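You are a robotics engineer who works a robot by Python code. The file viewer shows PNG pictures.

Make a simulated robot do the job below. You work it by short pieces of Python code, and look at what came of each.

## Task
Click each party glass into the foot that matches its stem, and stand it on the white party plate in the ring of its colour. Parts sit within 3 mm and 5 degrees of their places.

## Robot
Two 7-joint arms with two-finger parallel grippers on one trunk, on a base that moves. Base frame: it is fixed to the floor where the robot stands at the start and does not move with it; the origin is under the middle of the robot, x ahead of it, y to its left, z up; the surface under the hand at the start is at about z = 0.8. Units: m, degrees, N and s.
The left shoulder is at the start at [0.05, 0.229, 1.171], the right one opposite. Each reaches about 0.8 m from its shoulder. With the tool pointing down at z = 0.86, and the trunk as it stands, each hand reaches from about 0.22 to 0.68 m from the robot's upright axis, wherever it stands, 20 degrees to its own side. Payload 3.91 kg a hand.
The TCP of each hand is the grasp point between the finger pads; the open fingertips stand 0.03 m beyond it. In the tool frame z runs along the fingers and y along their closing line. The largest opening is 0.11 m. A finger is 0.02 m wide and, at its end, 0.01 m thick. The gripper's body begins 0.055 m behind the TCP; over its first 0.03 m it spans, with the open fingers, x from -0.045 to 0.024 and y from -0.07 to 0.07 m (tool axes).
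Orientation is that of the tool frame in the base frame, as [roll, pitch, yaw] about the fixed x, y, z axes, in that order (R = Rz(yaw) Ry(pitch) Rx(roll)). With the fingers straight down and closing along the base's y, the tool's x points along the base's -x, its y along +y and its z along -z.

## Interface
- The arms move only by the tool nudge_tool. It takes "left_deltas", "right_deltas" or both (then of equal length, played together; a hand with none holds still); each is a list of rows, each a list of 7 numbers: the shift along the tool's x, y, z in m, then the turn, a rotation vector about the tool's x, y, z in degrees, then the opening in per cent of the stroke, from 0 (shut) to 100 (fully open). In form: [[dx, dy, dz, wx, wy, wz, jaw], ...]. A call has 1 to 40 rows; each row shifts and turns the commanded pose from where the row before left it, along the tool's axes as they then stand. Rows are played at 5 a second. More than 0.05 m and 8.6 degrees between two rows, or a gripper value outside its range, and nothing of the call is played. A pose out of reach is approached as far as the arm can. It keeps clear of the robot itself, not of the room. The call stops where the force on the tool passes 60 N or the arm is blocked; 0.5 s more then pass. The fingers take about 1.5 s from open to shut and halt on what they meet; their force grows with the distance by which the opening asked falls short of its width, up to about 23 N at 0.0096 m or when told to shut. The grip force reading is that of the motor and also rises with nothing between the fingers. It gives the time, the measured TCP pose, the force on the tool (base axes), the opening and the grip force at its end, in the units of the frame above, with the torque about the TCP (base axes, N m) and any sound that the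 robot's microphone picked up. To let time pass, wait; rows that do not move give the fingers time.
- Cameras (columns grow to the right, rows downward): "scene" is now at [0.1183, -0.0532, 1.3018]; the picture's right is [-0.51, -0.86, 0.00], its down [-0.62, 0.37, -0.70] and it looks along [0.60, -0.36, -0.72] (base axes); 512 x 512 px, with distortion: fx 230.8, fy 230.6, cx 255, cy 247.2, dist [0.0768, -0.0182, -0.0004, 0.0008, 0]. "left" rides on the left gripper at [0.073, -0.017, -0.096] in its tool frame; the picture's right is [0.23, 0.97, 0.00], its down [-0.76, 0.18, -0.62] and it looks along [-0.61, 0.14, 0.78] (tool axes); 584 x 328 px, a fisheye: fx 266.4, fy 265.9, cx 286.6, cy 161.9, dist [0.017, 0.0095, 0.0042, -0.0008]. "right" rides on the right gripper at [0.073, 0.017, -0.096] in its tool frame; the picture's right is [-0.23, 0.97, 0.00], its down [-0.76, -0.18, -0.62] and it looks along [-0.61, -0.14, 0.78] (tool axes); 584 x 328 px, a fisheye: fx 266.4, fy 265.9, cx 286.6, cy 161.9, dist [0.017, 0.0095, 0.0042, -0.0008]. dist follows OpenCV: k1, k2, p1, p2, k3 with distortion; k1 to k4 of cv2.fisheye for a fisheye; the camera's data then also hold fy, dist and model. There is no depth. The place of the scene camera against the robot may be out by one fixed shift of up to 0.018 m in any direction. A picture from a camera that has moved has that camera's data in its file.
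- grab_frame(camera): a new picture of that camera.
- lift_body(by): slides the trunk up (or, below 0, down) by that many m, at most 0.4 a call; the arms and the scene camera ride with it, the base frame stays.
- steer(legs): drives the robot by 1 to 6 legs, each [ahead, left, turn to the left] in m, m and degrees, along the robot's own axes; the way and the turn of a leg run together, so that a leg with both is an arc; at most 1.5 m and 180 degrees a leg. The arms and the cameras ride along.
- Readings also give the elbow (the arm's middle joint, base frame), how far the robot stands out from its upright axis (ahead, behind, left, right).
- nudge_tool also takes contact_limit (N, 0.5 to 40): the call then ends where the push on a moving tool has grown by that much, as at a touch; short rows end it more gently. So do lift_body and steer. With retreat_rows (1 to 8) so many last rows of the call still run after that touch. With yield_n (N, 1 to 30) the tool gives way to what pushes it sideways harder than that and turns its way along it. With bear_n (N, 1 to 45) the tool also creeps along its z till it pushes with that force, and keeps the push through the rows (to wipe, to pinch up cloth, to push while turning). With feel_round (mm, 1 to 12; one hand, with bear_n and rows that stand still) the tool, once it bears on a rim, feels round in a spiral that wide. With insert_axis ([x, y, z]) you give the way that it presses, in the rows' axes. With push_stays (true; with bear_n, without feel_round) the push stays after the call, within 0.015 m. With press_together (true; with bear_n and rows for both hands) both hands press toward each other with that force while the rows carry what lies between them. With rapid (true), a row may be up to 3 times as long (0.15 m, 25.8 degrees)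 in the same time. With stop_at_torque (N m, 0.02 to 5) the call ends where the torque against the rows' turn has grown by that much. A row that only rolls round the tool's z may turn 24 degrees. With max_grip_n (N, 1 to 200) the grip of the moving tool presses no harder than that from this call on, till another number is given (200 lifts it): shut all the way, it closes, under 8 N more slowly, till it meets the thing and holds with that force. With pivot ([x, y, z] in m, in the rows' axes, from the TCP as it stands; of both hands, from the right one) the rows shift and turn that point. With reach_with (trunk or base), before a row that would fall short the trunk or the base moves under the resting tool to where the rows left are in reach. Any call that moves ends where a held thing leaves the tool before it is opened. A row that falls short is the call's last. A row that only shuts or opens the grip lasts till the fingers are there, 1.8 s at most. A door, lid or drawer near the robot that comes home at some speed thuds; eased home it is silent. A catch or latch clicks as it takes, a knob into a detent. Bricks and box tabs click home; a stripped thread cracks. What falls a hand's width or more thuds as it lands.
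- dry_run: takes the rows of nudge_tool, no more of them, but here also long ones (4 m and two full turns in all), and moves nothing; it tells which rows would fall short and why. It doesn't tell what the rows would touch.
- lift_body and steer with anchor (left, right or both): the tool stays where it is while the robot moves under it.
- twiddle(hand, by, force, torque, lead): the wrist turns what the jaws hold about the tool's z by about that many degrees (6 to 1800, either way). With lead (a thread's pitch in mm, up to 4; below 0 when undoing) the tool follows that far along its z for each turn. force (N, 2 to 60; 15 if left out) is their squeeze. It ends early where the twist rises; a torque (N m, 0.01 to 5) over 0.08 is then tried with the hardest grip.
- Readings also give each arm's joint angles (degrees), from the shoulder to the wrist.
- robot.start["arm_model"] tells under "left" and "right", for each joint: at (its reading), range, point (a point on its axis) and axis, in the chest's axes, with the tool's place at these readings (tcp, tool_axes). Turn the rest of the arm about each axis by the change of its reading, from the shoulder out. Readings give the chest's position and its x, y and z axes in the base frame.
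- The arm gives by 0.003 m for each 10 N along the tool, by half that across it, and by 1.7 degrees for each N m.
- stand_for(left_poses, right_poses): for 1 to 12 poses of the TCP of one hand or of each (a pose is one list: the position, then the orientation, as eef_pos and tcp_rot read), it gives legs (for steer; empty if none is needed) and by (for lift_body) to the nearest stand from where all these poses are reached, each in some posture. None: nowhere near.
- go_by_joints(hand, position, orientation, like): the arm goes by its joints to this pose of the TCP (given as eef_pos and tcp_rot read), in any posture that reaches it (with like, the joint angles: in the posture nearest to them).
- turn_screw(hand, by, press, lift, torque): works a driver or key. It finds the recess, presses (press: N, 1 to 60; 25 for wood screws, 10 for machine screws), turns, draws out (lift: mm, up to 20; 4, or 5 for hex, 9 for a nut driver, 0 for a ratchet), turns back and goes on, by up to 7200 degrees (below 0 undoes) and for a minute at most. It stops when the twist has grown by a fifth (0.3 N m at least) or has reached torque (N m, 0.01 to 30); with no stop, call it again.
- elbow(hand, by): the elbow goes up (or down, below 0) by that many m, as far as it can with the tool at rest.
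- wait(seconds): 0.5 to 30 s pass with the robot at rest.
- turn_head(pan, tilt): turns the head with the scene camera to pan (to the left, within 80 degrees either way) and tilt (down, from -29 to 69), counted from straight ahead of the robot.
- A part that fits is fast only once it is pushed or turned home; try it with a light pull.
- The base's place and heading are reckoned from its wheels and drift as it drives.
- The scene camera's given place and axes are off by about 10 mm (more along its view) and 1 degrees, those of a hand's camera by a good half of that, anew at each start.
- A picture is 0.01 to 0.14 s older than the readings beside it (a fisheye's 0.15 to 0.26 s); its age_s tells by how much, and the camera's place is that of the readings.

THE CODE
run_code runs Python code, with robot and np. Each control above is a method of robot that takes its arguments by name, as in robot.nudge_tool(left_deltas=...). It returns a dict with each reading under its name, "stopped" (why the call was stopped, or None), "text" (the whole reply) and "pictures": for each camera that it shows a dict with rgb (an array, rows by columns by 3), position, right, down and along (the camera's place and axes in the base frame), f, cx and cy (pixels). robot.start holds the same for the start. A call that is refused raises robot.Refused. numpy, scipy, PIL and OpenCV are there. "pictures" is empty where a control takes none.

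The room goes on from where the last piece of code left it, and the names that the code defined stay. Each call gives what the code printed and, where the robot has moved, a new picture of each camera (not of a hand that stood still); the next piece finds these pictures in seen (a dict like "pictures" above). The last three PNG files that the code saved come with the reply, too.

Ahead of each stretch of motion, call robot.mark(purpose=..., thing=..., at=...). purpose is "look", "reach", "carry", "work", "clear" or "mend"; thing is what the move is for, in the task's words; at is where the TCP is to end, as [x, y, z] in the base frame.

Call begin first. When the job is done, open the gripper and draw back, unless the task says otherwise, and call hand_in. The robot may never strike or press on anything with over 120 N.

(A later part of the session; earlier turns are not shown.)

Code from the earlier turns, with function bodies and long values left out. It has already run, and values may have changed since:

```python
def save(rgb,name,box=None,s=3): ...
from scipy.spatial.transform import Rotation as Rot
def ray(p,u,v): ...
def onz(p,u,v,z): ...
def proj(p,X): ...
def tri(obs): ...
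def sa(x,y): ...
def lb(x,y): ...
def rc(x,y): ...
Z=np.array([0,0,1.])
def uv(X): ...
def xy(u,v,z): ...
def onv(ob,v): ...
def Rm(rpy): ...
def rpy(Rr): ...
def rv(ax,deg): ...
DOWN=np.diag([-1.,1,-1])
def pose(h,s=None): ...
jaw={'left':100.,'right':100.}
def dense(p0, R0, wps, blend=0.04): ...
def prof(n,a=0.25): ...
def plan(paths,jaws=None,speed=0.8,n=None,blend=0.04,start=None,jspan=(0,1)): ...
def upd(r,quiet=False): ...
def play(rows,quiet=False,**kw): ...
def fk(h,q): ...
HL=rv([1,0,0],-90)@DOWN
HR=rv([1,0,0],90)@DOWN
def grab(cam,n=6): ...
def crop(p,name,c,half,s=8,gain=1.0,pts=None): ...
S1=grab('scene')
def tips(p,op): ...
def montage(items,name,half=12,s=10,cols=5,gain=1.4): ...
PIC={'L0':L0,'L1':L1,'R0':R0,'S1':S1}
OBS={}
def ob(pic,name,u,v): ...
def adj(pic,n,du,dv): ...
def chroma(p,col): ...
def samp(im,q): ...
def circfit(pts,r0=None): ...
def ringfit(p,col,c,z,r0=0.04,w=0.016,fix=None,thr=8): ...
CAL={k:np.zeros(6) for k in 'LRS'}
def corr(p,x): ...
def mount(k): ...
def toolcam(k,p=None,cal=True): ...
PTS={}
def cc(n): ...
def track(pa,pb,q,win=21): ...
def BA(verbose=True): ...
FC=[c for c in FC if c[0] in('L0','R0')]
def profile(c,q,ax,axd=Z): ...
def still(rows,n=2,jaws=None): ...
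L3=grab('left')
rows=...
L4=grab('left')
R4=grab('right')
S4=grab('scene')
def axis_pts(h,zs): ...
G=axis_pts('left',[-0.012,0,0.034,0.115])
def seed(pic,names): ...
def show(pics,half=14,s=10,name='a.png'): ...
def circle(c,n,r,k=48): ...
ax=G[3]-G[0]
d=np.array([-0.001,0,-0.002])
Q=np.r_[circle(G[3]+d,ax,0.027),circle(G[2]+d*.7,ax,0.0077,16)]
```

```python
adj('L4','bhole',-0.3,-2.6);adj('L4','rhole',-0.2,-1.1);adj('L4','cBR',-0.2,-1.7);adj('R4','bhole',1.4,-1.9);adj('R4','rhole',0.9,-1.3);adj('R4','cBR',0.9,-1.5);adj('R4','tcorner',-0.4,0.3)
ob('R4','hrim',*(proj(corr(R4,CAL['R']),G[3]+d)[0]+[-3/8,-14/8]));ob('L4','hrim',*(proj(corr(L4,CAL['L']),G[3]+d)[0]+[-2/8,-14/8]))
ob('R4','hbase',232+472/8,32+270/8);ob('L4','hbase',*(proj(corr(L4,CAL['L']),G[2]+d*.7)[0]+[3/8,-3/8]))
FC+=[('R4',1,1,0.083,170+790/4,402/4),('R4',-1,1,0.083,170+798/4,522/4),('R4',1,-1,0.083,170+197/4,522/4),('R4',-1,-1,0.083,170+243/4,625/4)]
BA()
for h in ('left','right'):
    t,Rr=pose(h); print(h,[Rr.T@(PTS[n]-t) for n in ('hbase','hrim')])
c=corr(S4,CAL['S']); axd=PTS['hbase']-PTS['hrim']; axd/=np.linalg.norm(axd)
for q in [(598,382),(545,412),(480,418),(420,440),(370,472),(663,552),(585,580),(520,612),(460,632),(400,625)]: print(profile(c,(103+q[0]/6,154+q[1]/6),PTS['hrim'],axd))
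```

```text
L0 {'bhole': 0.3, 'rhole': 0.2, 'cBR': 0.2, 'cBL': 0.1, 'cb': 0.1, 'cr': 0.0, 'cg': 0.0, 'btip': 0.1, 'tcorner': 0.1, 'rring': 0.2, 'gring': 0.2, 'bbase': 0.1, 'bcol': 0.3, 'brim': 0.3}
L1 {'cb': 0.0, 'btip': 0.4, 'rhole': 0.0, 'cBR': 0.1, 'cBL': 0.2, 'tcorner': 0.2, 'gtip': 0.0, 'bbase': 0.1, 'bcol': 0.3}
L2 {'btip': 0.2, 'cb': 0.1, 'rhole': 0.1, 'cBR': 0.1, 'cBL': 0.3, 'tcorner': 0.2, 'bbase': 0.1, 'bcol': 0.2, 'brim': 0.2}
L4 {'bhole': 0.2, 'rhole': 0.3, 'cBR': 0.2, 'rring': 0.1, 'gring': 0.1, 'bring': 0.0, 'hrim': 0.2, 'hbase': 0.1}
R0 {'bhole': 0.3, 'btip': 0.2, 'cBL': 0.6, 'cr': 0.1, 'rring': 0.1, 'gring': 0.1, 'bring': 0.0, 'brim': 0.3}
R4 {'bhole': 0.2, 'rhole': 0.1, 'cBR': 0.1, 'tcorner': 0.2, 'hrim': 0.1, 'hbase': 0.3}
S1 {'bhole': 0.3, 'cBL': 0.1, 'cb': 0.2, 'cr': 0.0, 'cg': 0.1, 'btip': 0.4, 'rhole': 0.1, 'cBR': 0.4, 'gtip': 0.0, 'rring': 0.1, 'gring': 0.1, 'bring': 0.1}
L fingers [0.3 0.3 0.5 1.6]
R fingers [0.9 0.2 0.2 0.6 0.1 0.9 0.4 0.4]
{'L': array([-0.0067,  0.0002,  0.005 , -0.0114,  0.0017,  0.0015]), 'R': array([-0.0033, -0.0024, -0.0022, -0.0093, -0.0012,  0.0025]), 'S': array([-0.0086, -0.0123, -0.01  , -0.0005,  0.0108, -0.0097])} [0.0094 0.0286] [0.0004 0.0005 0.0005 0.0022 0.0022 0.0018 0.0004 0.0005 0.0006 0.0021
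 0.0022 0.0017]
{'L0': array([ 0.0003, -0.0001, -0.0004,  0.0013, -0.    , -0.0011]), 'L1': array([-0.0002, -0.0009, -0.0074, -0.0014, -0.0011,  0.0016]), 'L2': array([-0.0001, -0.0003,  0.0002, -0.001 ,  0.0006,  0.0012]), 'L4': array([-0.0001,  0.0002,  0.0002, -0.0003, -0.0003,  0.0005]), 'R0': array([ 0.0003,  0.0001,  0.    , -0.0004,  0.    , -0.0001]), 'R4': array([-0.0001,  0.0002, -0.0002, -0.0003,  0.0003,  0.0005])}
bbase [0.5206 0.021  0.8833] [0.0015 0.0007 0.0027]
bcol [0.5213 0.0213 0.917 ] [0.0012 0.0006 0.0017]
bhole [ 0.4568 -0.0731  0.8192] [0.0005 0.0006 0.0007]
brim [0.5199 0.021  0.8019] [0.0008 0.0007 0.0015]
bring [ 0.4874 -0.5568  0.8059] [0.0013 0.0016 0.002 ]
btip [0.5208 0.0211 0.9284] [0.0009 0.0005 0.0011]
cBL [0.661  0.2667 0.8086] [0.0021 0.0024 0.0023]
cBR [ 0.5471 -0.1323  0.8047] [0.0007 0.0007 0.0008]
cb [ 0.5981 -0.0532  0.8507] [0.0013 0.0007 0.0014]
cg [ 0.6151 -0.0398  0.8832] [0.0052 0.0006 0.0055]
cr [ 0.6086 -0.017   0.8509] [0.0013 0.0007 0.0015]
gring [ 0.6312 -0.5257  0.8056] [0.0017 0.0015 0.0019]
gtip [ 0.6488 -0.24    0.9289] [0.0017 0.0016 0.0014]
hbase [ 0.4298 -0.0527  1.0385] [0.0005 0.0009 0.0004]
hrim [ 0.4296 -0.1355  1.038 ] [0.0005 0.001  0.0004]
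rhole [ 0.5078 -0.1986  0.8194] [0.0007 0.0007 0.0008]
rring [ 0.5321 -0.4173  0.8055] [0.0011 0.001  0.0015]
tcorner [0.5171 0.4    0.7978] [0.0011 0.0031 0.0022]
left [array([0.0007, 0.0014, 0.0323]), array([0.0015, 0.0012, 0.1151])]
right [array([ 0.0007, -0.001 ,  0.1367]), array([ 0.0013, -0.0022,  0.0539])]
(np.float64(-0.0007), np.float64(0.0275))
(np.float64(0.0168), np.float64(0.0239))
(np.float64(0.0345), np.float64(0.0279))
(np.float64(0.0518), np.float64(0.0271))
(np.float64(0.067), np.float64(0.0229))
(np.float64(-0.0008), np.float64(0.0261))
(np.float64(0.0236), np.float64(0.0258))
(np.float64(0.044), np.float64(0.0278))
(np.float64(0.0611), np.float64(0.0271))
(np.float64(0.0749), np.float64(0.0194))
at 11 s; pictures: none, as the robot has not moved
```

```python
def align(Rr,zdir):
    z=Rr[:,2]; zdir=zdir/np.linalg.norm(zdir); a=np.cross(z,zdir); return Rot.from_rotvec(a/np.linalg.norm(a)*np.arcsin(np.linalg.norm(a))).as_matrix()@Rr
tg=PTS['hrim']+0.042*axd
robot.mark(purpose='reach',thing='blue party glass',at=list(map(float,tg)))
r=play(still(plan({'right':[(tg,align(HR,axd))]},{'right':66},speed=0.4),1),quiet=True)
t,Rr=pose('right'); print(r['stopped'],t-tg,rpy(Rr),rpy(align(HR,axd)),r['left_wrist_force'],r['right_wrist_force'],r['left_eef_pos'],r['left_tcp_rot'])
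if np.linalg.norm(t-tg)<0.002 and not r['stopped']:
    r=play({'right_deltas':[[0,0,0,0,0,0,0]]*2},max_grip_n=20)
L5=grab('left');R5=grab('right');S5=grab('scene')
crop(L5,'a.png',(300,110),(130,110),4,1.3)
crop(R5,'b.png',(300,130),(130,110),4,1.3)
crop(S5,'c.png',proj(S5,G[3])[0],(100,70),6,1.6)
```

```text
None [ 0.0011 -0.0005  0.    ] [ 89.4   0.2 179.7] [ 89.6566  -0.0006 179.8137] [0.2, 0.5, 0.4] [-0.1, -0.2, 0.4] [0.4303, -0.0205, 1.0402] [-90.5, -0.1, -179.7]
clock: 13.9
left_eef_pos: [0.4303, -0.0205, 1.0401]
left_tcp_rot: [-90.6, 0.0, -179.7]
left_wrist_force: [-0.5, 0.1, -0.4]
left_mean force: [-0.12, 0.06, -0.54]
left_ft_torque: [0.06, -0.03, 0.03]
left_gripper_width: 0.0129
left_grasp_force: 14.5
left_joint angles: [42.4, 34.7, -52.4, 104.4, -53.0, 39.4, -158.5]
left_elbow: [0.2353, 0.3921, 0.9845]
right_eef_pos: [0.4309, -0.0938, 1.0386]
right_tcp_rot: [89.4, 0.1, 179.7]
right_wrist_force: [0.6, 0.4, 0.0]
right_mean force: [0.21, -0.18, 0.04]
right_ft_torque: [0.02, 0.04, -0.02]
right_gripper_width: 0.0529
right_grasp_force: 17.0
right_joint angles: [26.7, 41.1, -28.2, 104.3, -49.8, 59.0, -161.5]
right_elbow: [0.1727, -0.4262, 0.9658]
right joints allow a turn about the tool's z of: [360.0, -20.0]
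trunk travel left (down, up): [-0.391, 0.112]
robot x, y, heading: [0.0018, 0.0027, 0.2]
stands out: [0.479, 0.295, 0.465, 0.5]
chest position: [-0.0008, 0.0008, 1.1707]
chest axes: [[1.0, 0.0, 0.0], [0.0, 1.0, 0.0], [0.0, 0.0, 1.0]]
head pan, tilt: [-30.9, 45.8]
a.png origin 170 0 scale 4
b.png origin 170 20 scale 4
c.png origin 103 154 scale 6
at 14 s; pictures: scene, right, a.png, b.png, c.png
```

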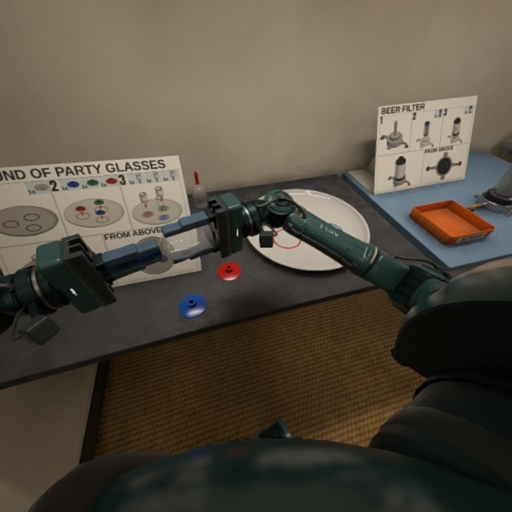

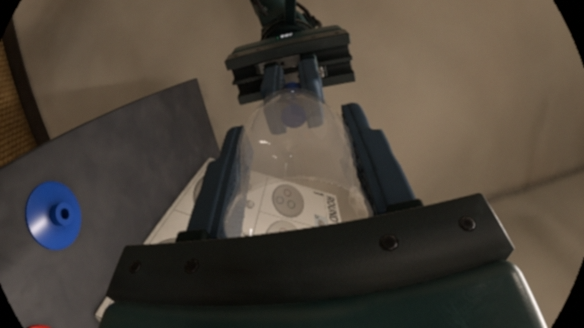

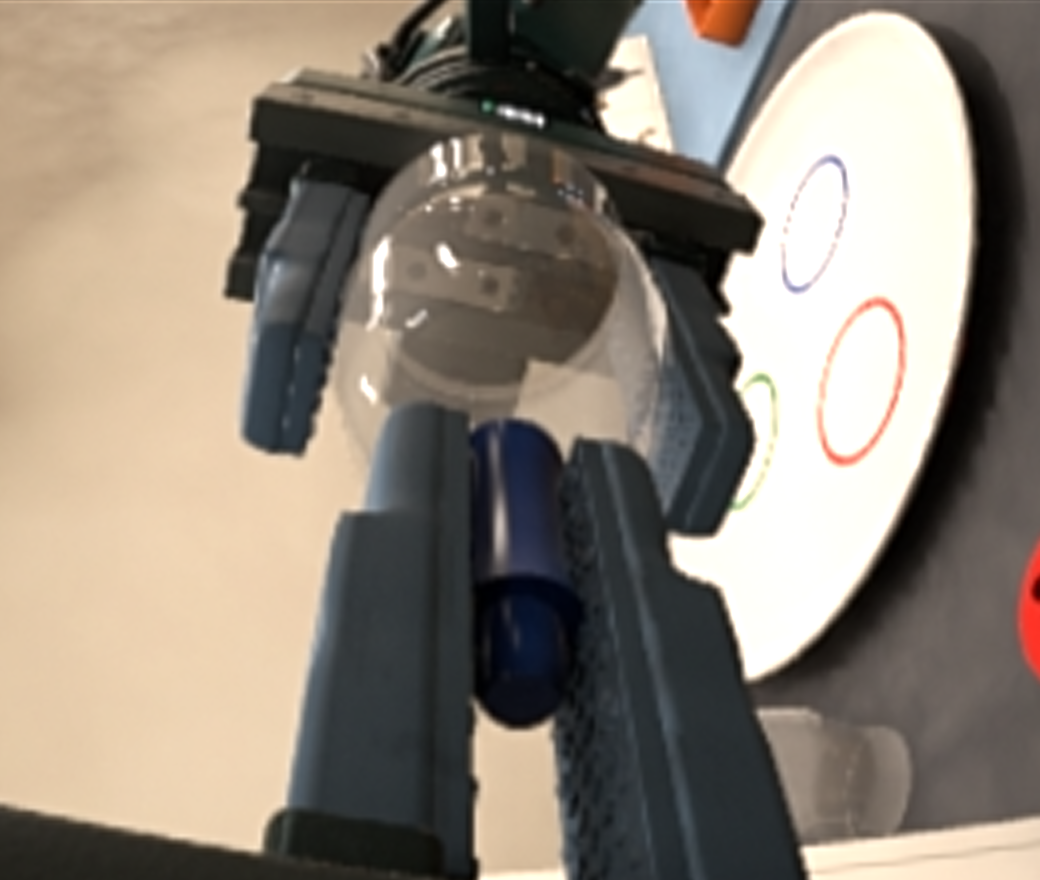

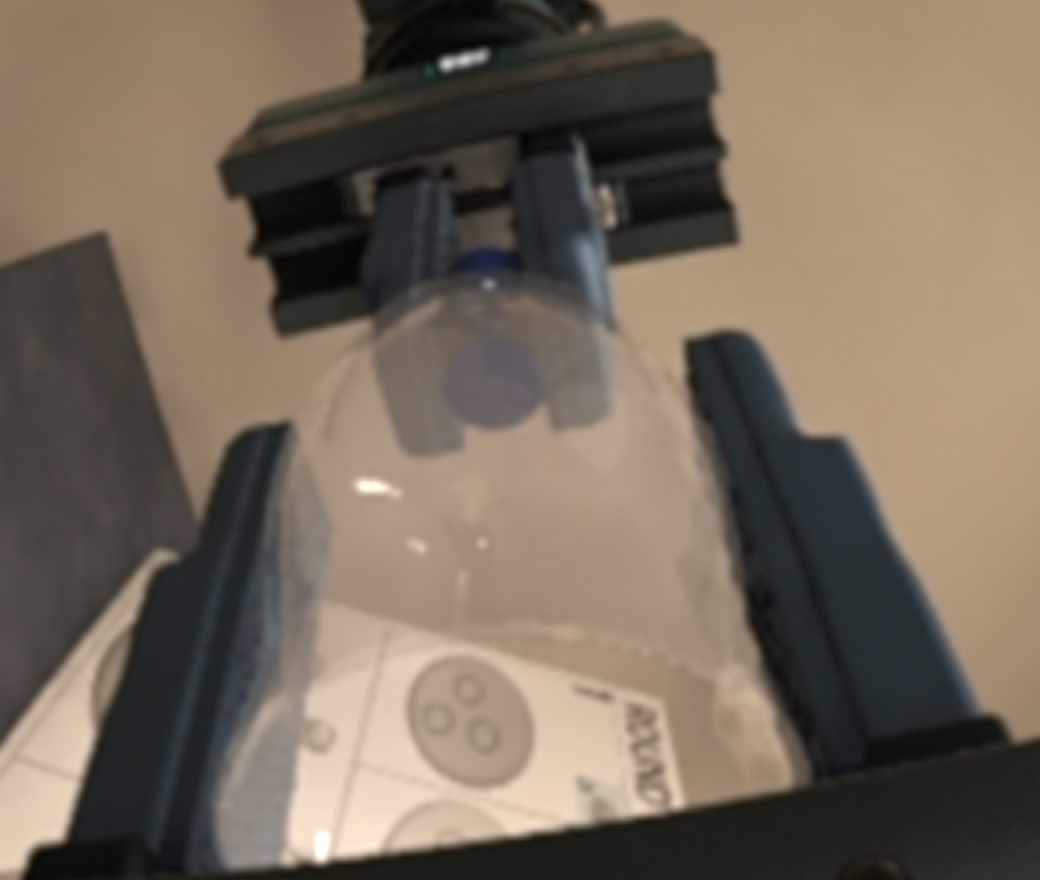

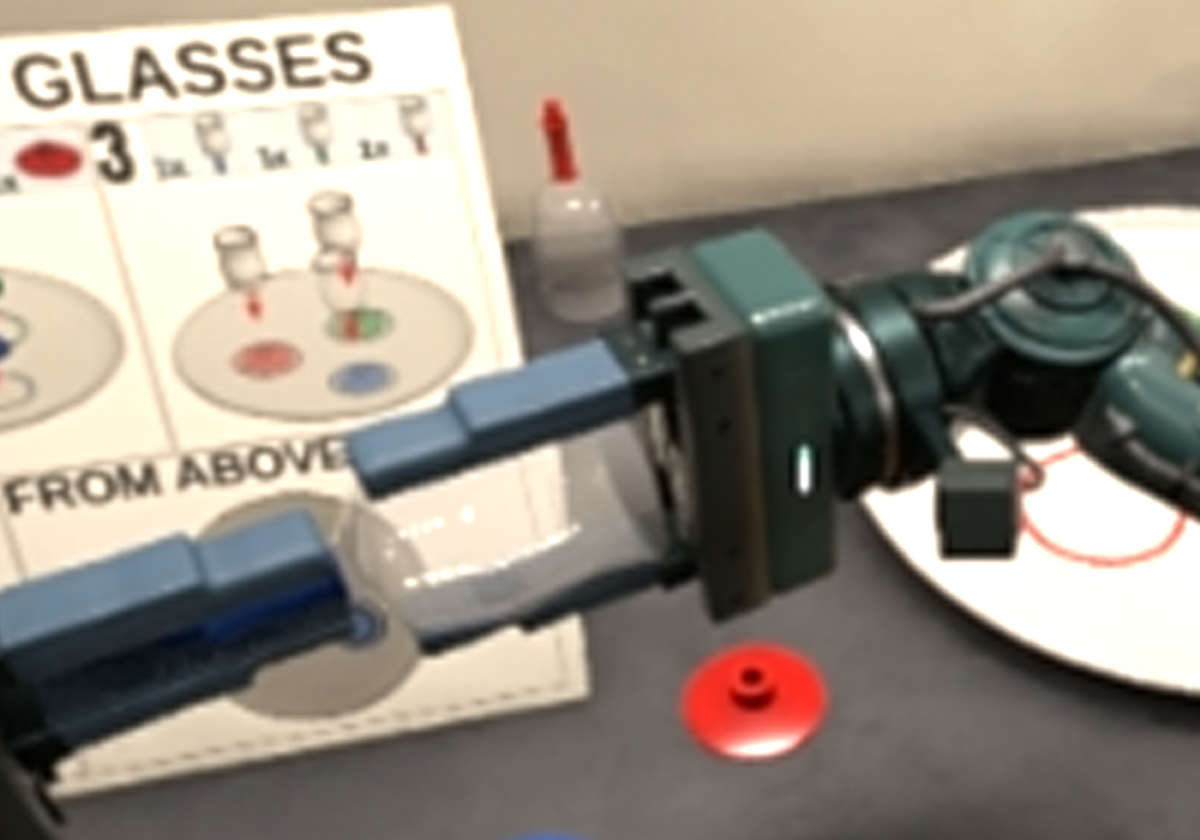

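```python
def pad(rows,pre,tot,j0):
    rr=[[0,0,0,0,0,0,float(j0)] for i in range(pre)]+rows
    return rr+[[0,0,0,0,0,0,rows[-1][6]] for i in range(tot-len(rr))]
robot.mark(purpose='clear',thing='blue party glass',at=[0.42,0.11,1.04])
r=play({'left_deltas':[[0,0,0,0,0,0,35]]},quiet=True); print(r['left_gripper_width'],r['right_gripper_width'],r['stopped'])
a=plan({'left':[([0.425,0.11,1.04],HL)]},speed=0.6)['left_deltas']
hv=PTS['bhole']+[0.001,0,0.085+0.012]
b=plan({'right':[(hv+[0,0,0.035],DOWN),(hv,DOWN)]},speed=0.7,blend=0.03)['right_deltas']
n=len(b)+3+2
rows={'left_deltas':pad(a,0,n,35),'right_deltas':pad(b,3,n,0)}
dr=robot.dry_run(**rows)['text']; print(dr)
if 'every row' in dr:
    robot.mark(purpose='carry',thing='blue party glass',at=list(map(float,hv)))
    r=play(rows)
L6=PIC['L6']=grab('left');R6=PIC['R6']=grab('right');S6=PIC['S6']=grab('scene')
G=np.r_[axis_pts('right',[0.041,0.0735,0.085]),[PTS['bhole']]]
for p,k,nm,hf,s in ((L6,'L','a.png',35,12),(R6,'R','b.png',60,8),(S6,'S','c.png',30,14)):
    q=proj(corr(p,CAL[k]),G); crop(p,nm,q[2],hf,s,1.8,q)
```

```text
0.0384 0.0533 None
every row is in reach
clock: 20.2
left_eef_pos: [0.4265, 0.1084, 1.0401]
left_tcp_rot: [-89.9, 0.1, 179.9]
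left_wrist_force: [0.0, 0.6, -0.4]
left_mean force: [0.48, 0.12, -0.29]
left_ft_torque: [0.0, 0.02, 0.02]
left_gripper_width: 0.0384
left_grasp_force: 0.1
left_joint angles: [27.6, 45.5, -30.3, 104.6, -45.0, 58.6, -164.1]
left_elbow: [0.17, 0.4418, 0.9795]
right_eef_pos: [0.4552, -0.0732, 0.9163]
right_tcp_rot: [179.9, -0.2, 179.8]
right_wrist_force: [-0.3, -0.4, 0.4]
right_mean force: [-0.05, 0.11, 0.05]
right_ft_torque: [-0.03, -0.01, -0.02]
right_gripper_width: 0.0533
right_grasp_force: 18.8
right_joint angles: [70.2, 24.9, -76.1, 95.5, -107.2, 96.7, -112.3]
right_elbow: [0.3244, -0.3398, 1.078]
left joints allow a turn about the tool's z of: [20.0, -360.0]
right joints allow a turn about the tool's z of: [290.0, -60.0]
trunk travel left (down, up): [-0.391, 0.112]
robot x, y, heading: [0.0018, 0.0027, 0.2]
stands out: [0.501, 0.295, 0.518, 0.406]
chest position: [0.0002, 0.0003, 1.1706]
chest axes: [[1.0, 0.0, 0.0], [0.0, 1.0, 0.0], [0.0, 0.0, 1.0]]
head pan, tilt: [-30.9, 45.8]
a.png origin 407 81 scale 12
b.png origin 231 29 scale 8
c.png origin 160 269 scale 14
at 20 s; pictures: scene, right, left, a.png, b.png, c.png
```

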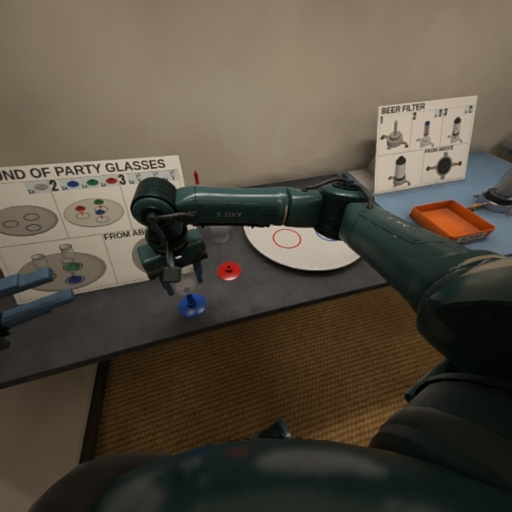

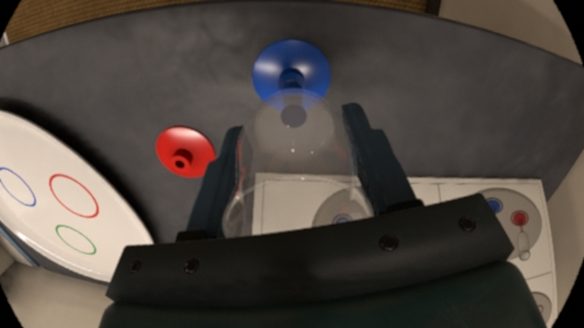

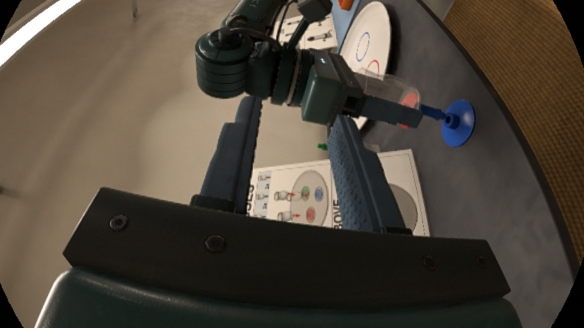

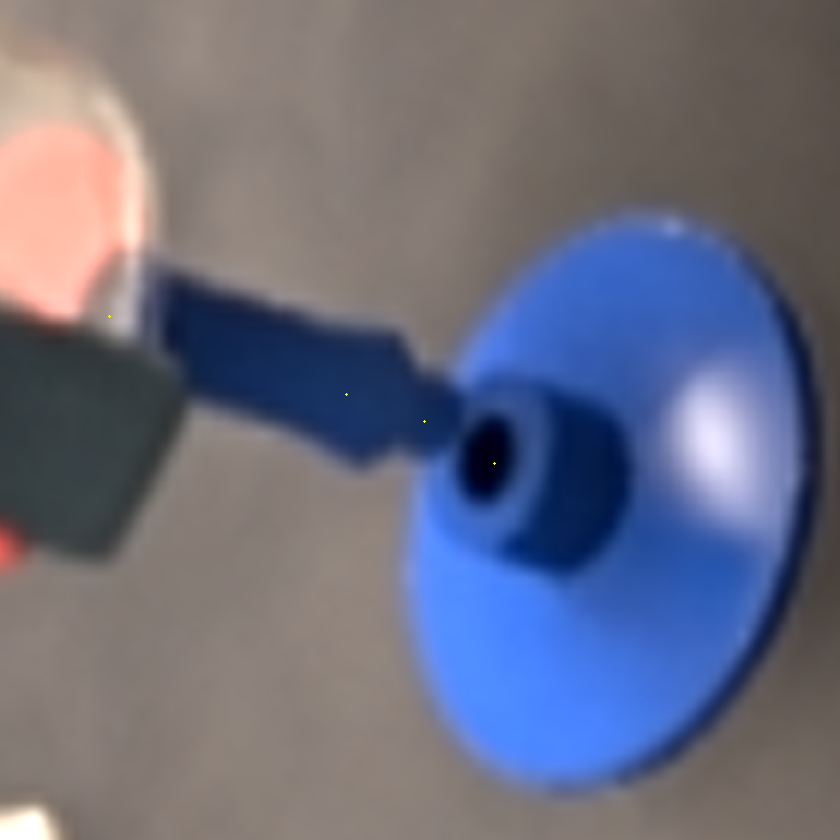

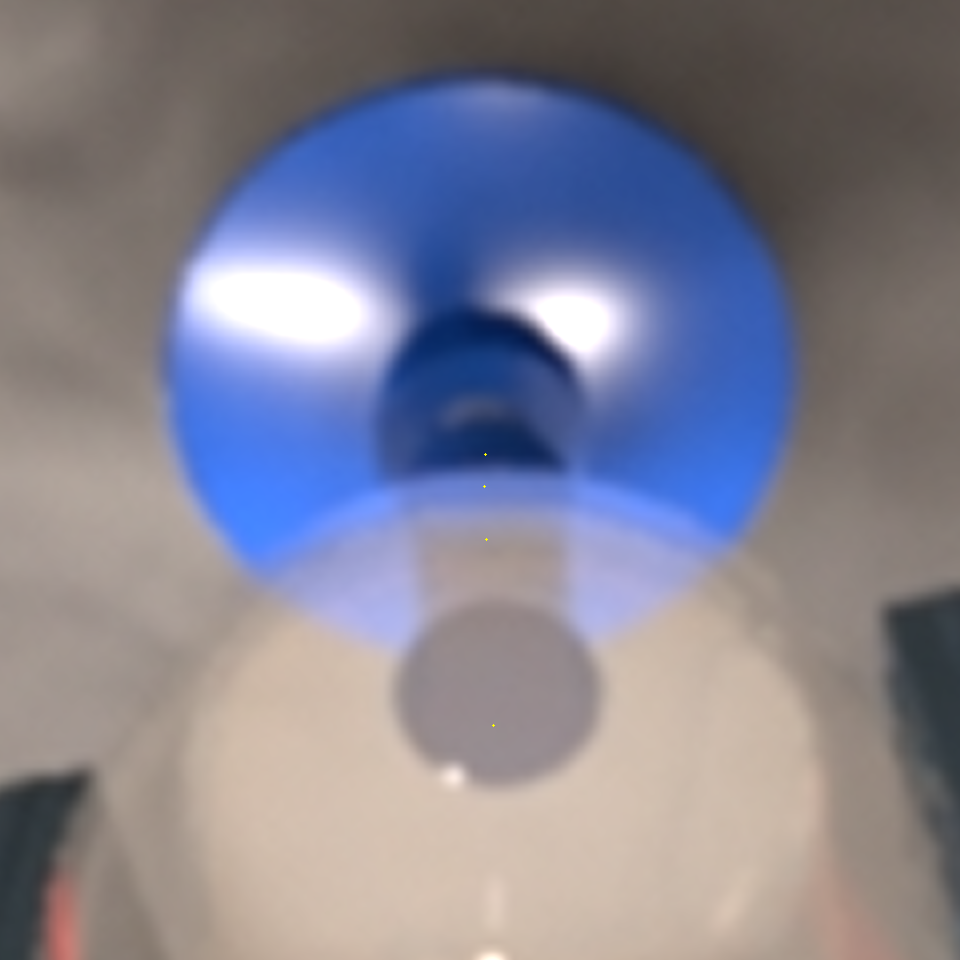

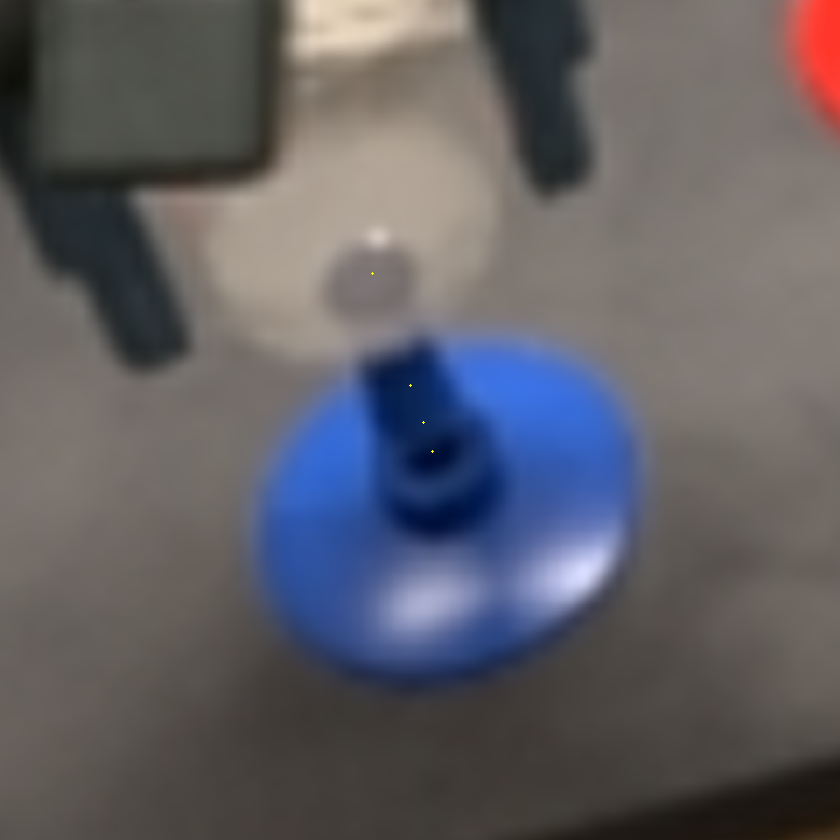

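```python
seed('R6',['rhole','cBR','cBL','rring','gring']); seed('L6',['cBR','bring'])
ob('L6','bhole',407+486/12,81+458/12)
ob('L6','icol',407+379/12,81+402/12);ob('R6','icol',231+490/8,29+500/8)
ob('R6','ibase',231+498/8,29+692/8);ob('S6','ibase',160+371/14,269+284/14)
for n in ('rhole','cBL','rring'): ob('S6',n,*(track(S1,S6,[OBS[('S1',n)]],win=41 if n=='rring' else 21)[0]))
show(['L6','R6','S6'])
def edgefit(p,col,c,z,r0=0.035,w=0.005,fix=None,angs=None,thr=15,im=None):
    ch=chroma(p,col) if im is None else im; c=np.array(c[:2],float)
    for it in range(2):
        pts=[]; rr=np.linspace(r0-w,r0+w,81)
        for a in np.radians(np.arange(0,360,4) if angs is None else angs):
            d=np.array([np.cos(a),np.sin(a)]); s=samp(ch,proj(p,np.c_[c+rr[:,None]*d,np.full(81,z)]))
            if s[:10].mean()-s[-10:].mean()<thr: continue
            g=-np.gradient(np.convolve(np.pad(s,3,'edge'),np.ones(7)/7,'valid')); ww=np.maximum(g-0.5*g.max(),0); pts.append(c+d*(ww@rr/ww.sum()))
        pts=np.array(pts); c,rad,e=circfit(pts,fix)
    edgefit.pts=np.c_[pts,np.full(len(pts),z)]
    return np.array([*c,z]),rad,e,len(pts)
for n in ('L0','R0','L4','R4','L6','R6'): print(n,edgefit(cc(n),'b',PTS['bhole'],0.802,r0=0.033))
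```

```text
R6 rring [ 0.5314 -0.4138  0.8055] 0.04290008282642708 8.317122932979468e-05 90
R6 gring [ 0.6298 -0.5208  0.8056] 0.04279108077579585 0.00015209228884725465 90
L6 bring [ 0.4883 -0.5608  0.8059] 0.043410212161679514 0.00029267074203647575 73
L0 (array([ 0.4569, -0.0735,  0.802 ]), np.float64(0.03276738143560831), np.float64(5.6457932389366444e-05), 90)
R0 (array([ 0.457 , -0.0735,  0.802 ]), np.float64(0.03319222660873064), np.float64(0.00019187150206872658), 90)
L4 (array([ 0.4563, -0.0728,  0.802 ]), np.float64(0.032995490981603655), np.float64(0.00012466906931409352), 90)
R4 (array([ 0.4567, -0.0733,  0.802 ]), np.float64(0.03313205089724414), np.float64(0.00017948471647596942), 90)
L6 (array([ 0.4569, -0.0737,  0.802 ]), np.float64(0.03338522070562389), np.float64(0.0002976981879077231), 87)
R6 (array([ 0.4558, -0.0732,  0.802 ]), np.float64(0.0326550520348348), np.float64(7.006118356191193e-05), 82)
at 20 s; pictures: a.png
```

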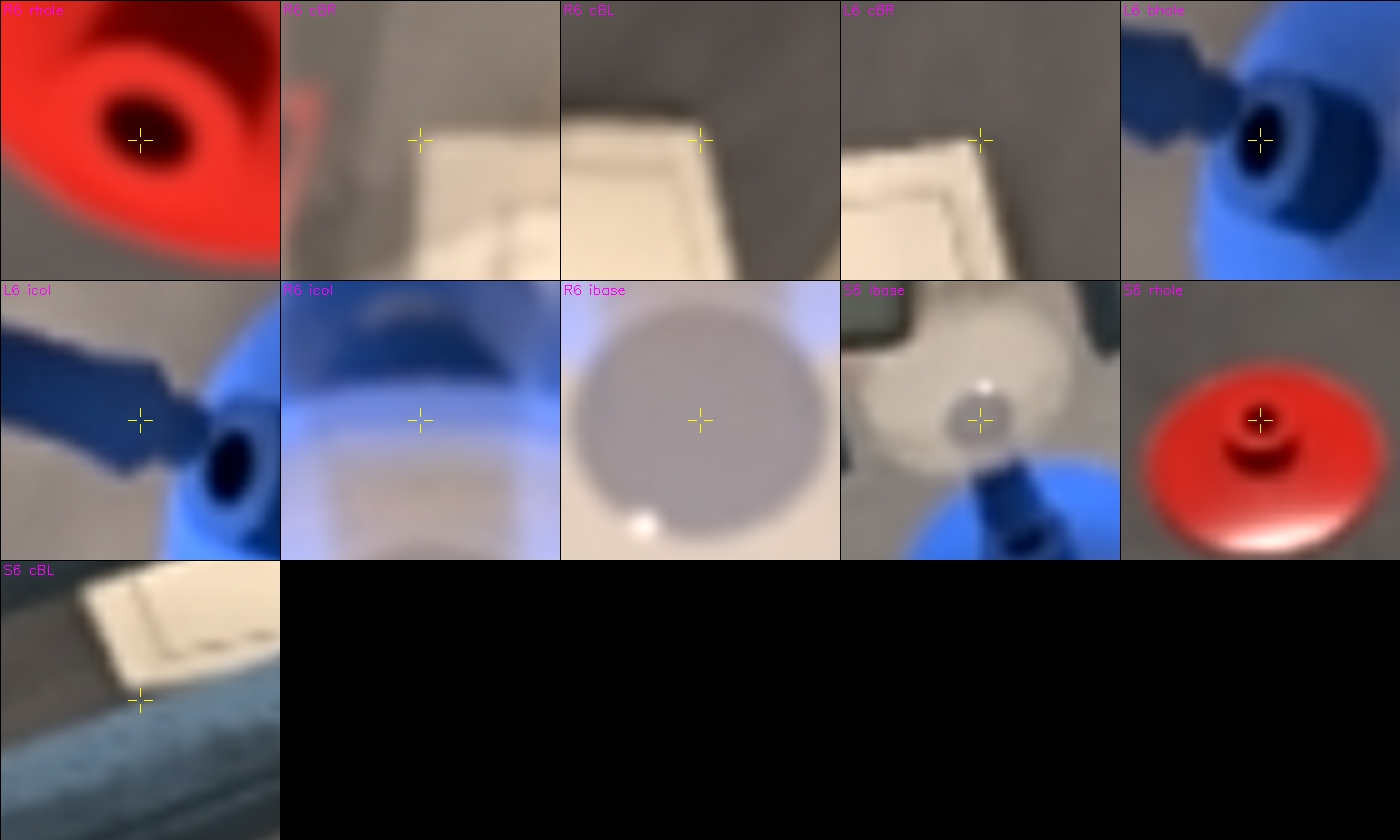

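```python
adj('R6','rhole',0.6,-0.8);adj('R6','cBR',-0.4,-1.0);adj('R6','cBL',0.6,-1.6);adj('L6','cBR',-0.4,0);del OBS[('S6','cBL')]
for n in ('L0','R0','L4','R4','L6','R6'):
    c=cc(n); ob(n,'bfoot',*proj(c,edgefit(c,'b',PTS['bhole'],0.802,r0=0.033)[0])[0])
BA()
t,Rr=pose('right')
for n in ('ibase','icol'): print(n,Rr.T@(PTS[n]-t),PTS[n]-PTS['bhole'],PTS[n]-PTS['bfoot'])
def glass_model(col,axd=Z):
    return np.r_[circle(col,axd,0.0079,20),circle(col+axd*0.034,axd,0.0077,20),circle(col-axd*0.0115,axd,0.004,12),circle(col+axd*0.1155,axd,0.027,36)]
Q=np.r_[glass_model(PTS['icol']),circle(PTS['bhole'],Z,0.0048,12)]
crop(L6,'a.png',(410,105),(70,45),10,1.6,proj(cc('L6'),Q));crop(R6,'b.png',(292,100),50,9,1.8,proj(cc('R6'),Q))
```

```text
L0 {'bhole': 0.2, 'rhole': 0.2, 'cBR': 0.1, 'cBL': 0.2, 'cb': 0.2, 'cr': 0.0, 'cg': 0.0, 'btip': 0.1, 'tcorner': 0.1, 'rring': 0.1, 'gring': 0.2, 'bbase': 0.2, 'bcol': 0.3, 'brim': 0.4, 'bfoot': 0.2}
L1 {'cb': 0.0, 'btip': 0.4, 'rhole': 0.1, 'cBR': 0.1, 'cBL': 0.2, 'tcorner': 0.2, 'gtip': 0.0, 'bbase': 0.1, 'bcol': 0.3}
L2 {'btip': 0.2, 'cb': 0.1, 'rhole': 0.2, 'cBR': 0.2, 'cBL': 0.3, 'tcorner': 0.3, 'bbase': 0.1, 'bcol': 0.2, 'brim': 0.2}
L4 {'bhole': 0.2, 'rhole': 0.3, 'cBR': 0.2, 'rring': 0.2, 'gring': 0.2, 'bring': 0.0, 'hrim': 0.2, 'hbase': 0.2, 'bfoot': 0.2}
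L6 {'cBR': 0.1, 'bring': 0.0, 'bhole': 0.2, 'icol': 0.1, 'bfoot': 0.0}
R0 {'bhole': 0.3, 'btip': 0.2, 'cBL': 0.5, 'cr': 0.1, 'rring': 0.0, 'gring': 0.1, 'bring': 0.0, 'brim': 0.3, 'bfoot': 0.2}
R4 {'bhole': 0.1, 'rhole': 0.1, 'cBR': 0.2, 'tcorner': 0.2, 'hrim': 0.2, 'hbase': 0.3, 'bfoot': 0.1}
R6 {'rhole': 0.2, 'cBR': 0.5, 'cBL': 0.3, 'rring': 0.1, 'gring': 0.1, 'icol': 0.0, 'ibase': 0.0, 'bfoot': 0.0}
S1 {'bhole': 0.2, 'cBL': 0.1, 'cb': 0.2, 'cr': 0.1, 'cg': 0.1, 'btip': 0.4, 'rhole': 0.1, 'cBR': 0.4, 'gtip': 0.0, 'rring': 0.2, 'gring': 0.2, 'bring': 0.1}
S6 {'ibase': 0.0, 'rhole': 0.1, 'rring': 0.4}
L fingers [0.4 0.3 0.4 1.6]
R fingers [0.8 0.2 0.2 0.6 0.2 0.9 0.5 0.5]
{'L': array([-0.0068,  0.0001,  0.0052, -0.0115,  0.0029,  0.0012]), 'R': array([-0.0033, -0.0018, -0.0026, -0.0088, -0.0028,  0.003 ]), 'S': array([-0.0078, -0.0129, -0.0104, -0.0014,  0.01  , -0.0109])} [0.0094 0.0284] [0.0004 0.0005 0.0005 0.0018 0.0018 0.0016 0.0003 0.0005 0.0005 0.0019
 0.0018 0.0016]
{'L0': array([ 0.0001, -0.0001, -0.0006,  0.0019, -0.0004, -0.0012]), 'L1': array([-0.0003, -0.001 , -0.0075, -0.001 , -0.0014,  0.001 ]), 'L2': array([-0.0002, -0.0005,  0.0001, -0.0006,  0.0003,  0.0007]), 'L4': array([-0.0001,  0.0001,  0.0004, -0.0007, -0.0003,  0.0004]), 'L6': array([ 0.0002,  0.0001, -0.0001, -0.0003,  0.0008,  0.0004]), 'R0': array([ 0.0003, -0.    , -0.    ,  0.0002,  0.0006, -0.0011]), 'R4': array([ 0.    ,  0.0002, -0.0002, -0.0001,  0.0009,  0.0006]), 'R6': array([ 0.0003,  0.0002, -0.    , -0.0008, -0.0006,  0.001 ])}
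bbase [0.5204 0.021  0.8831] [0.0014 0.0006 0.0026]
bcol [0.5212 0.0212 0.9167] [0.0012 0.0006 0.0016]
bfoot [ 0.4567 -0.0734  0.8013] [0.0005 0.0005 0.0006]
bhole [ 0.4567 -0.0734  0.8189] [0.0005 0.0005 0.0006]
brim [0.5198 0.0209 0.8013] [0.0007 0.0006 0.0014]
bring [ 0.4877 -0.5578  0.8052] [0.0011 0.0013 0.0016]
btip [0.5207 0.0211 0.9281] [0.0009 0.0005 0.001 ]
cBL [0.661  0.2675 0.8078] [0.0019 0.0021 0.0019]
cBR [ 0.5473 -0.1327  0.8041] [0.0006 0.0005 0.0006]
cb [ 0.5981 -0.0532  0.8502] [0.0012 0.0006 0.0014]
cg [ 0.6148 -0.0398  0.8832] [0.0051 0.0006 0.0055]
cr [ 0.6088 -0.017   0.8502] [0.0013 0.0006 0.0013]
gring [ 0.632  -0.5267  0.8045] [0.0012 0.0013 0.0015]
gtip [ 0.6492 -0.2403  0.9285] [0.0017 0.0015 0.0013]
hbase [ 0.43   -0.053   1.0384] [0.0005 0.0009 0.0004]
hrim [ 0.4298 -0.1358  1.0379] [0.0005 0.0009 0.0004]
ibase [ 0.4543 -0.0726  0.8734] [0.003  0.0006 0.0053]
icol [ 0.4543 -0.0725  0.8377] [0.0005 0.0005 0.0008]
rhole [ 0.508  -0.1989  0.8188] [0.0005 0.0006 0.0006]
rring [ 0.5324 -0.418   0.8044] [0.0008 0.0009 0.0012]
tcorner [0.5166 0.4004 0.7973] [0.0011 0.003  0.002 ]
ibase [0.0008 0.0006 0.0429] [-0.0024  0.0008  0.0544] [-0.0024  0.0009  0.0721]
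icol [0.0006 0.0006 0.0786] [-0.0024  0.0009  0.0188] [-0.0024  0.001   0.0365]
a.png origin 340 60 scale 10
b.png origin 242 50 scale 9
at 20 s; pictures: a.png, b.png
```

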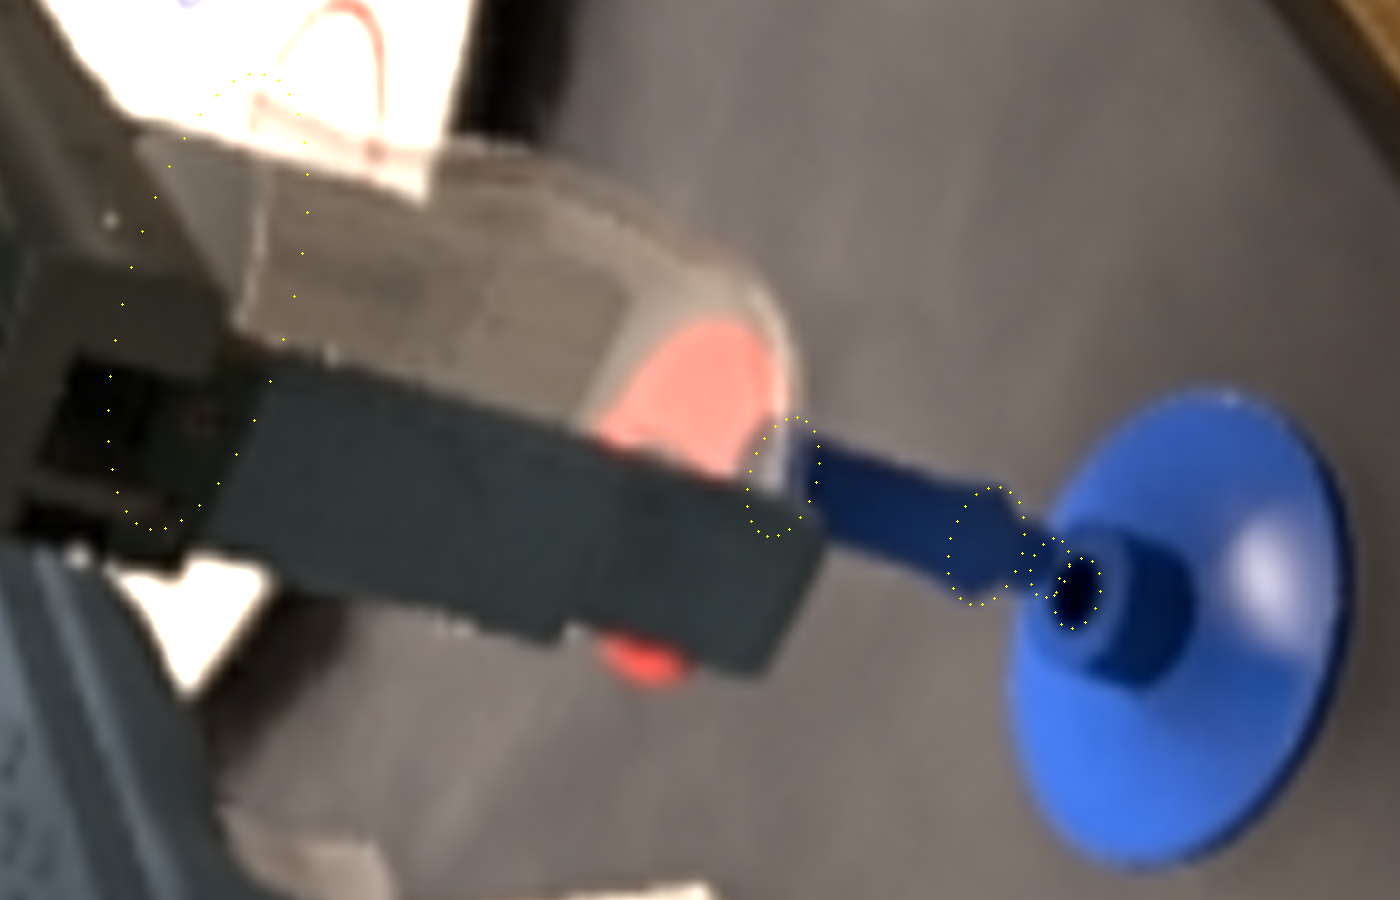

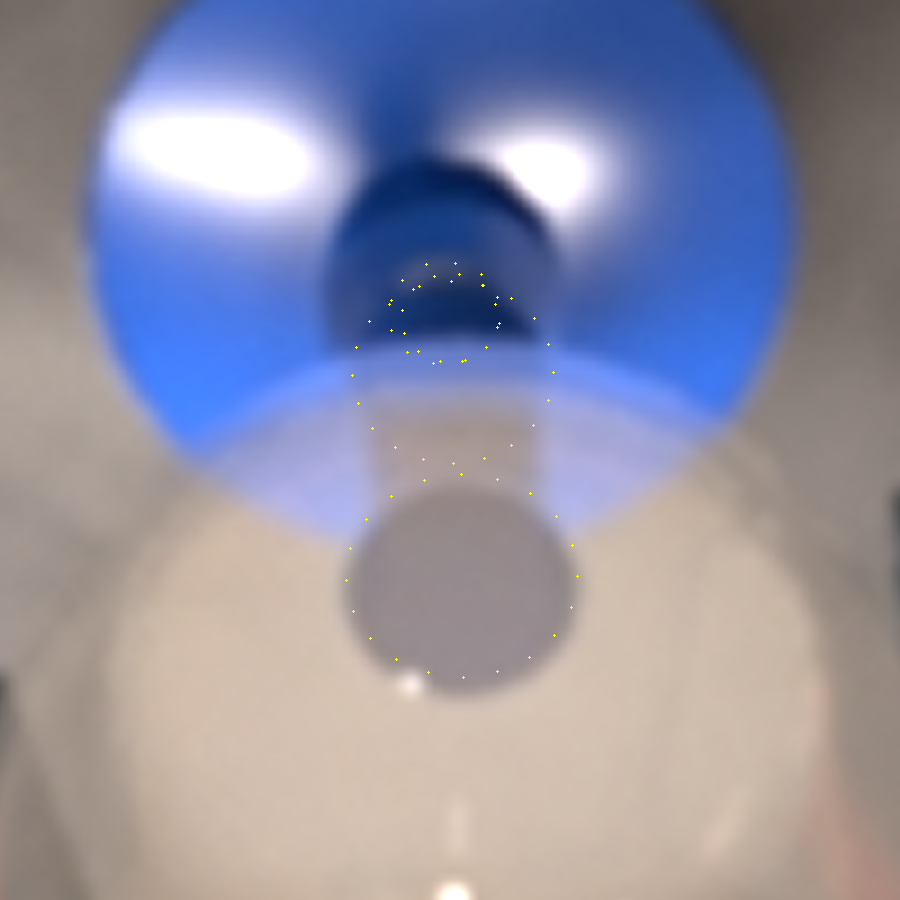

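```python
def rel(h,d,n=2,j=None,w=(0,0,0)):
    t,Rr=pose(h); dd=Rr.T@np.array(d,float)/n; ww=Rr.T@np.array(w,float)/n
    return {h+'_deltas':[[*map(float,dd),*map(float,ww),float(jaw[h] if j is None else j)] for i in range(n)]}
t6=pose('right')[0]
robot.mark(purpose='carry',thing='blue party glass',at=list(map(float,t6+[0.0025,-0.0009,-0.005])))
r=play(still(rel('right',[0.0025,-0.0009,-0.005],2),2),quiet=True)
print(pose('right')[0]-t6,r['right_tcp_rot'],r['right_mean force'])
L7=grab('left');R7=grab('right')
cL=corr(L7,CAL['L']+BA.pic['L6']);cR=corr(R7,CAL['R']+BA.pic['R6'])
print(edgefit(cR,'b',PTS['bhole'],0.8013,r0=0.033),edgefit(cL,'b',PTS['bhole'],0.8013,r0=0.033))
Q=np.r_[glass_model(PTS['bhole']+[0,0,0.0138]),circle(PTS['bhole'],Z,0.0048,12)]
crop(L7,'a.png',(435,115),(35,25),18,2,proj(cL,Q));crop(R7,'b.png',(292,100),50,9,1.8,proj(cR,Q))
```

```text
[ 0.004  -0.0013 -0.0058] [-180.0, -0.3, 179.8] [0.31, 0.12, 0.15]
(array([ 0.4566, -0.073 ,  0.8013]), np.float64(0.033012112630360926), np.float64(8.952269971932228e-05), 82) (array([ 0.4565, -0.0732,  0.8013]), np.float64(0.0334050580596591), np.float64(0.00030435907617798463), 85)
a.png origin 400 90 scale 18
b.png origin 242 50 scale 9
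at 21 s; pictures: scene, right, a.png, b.png
```

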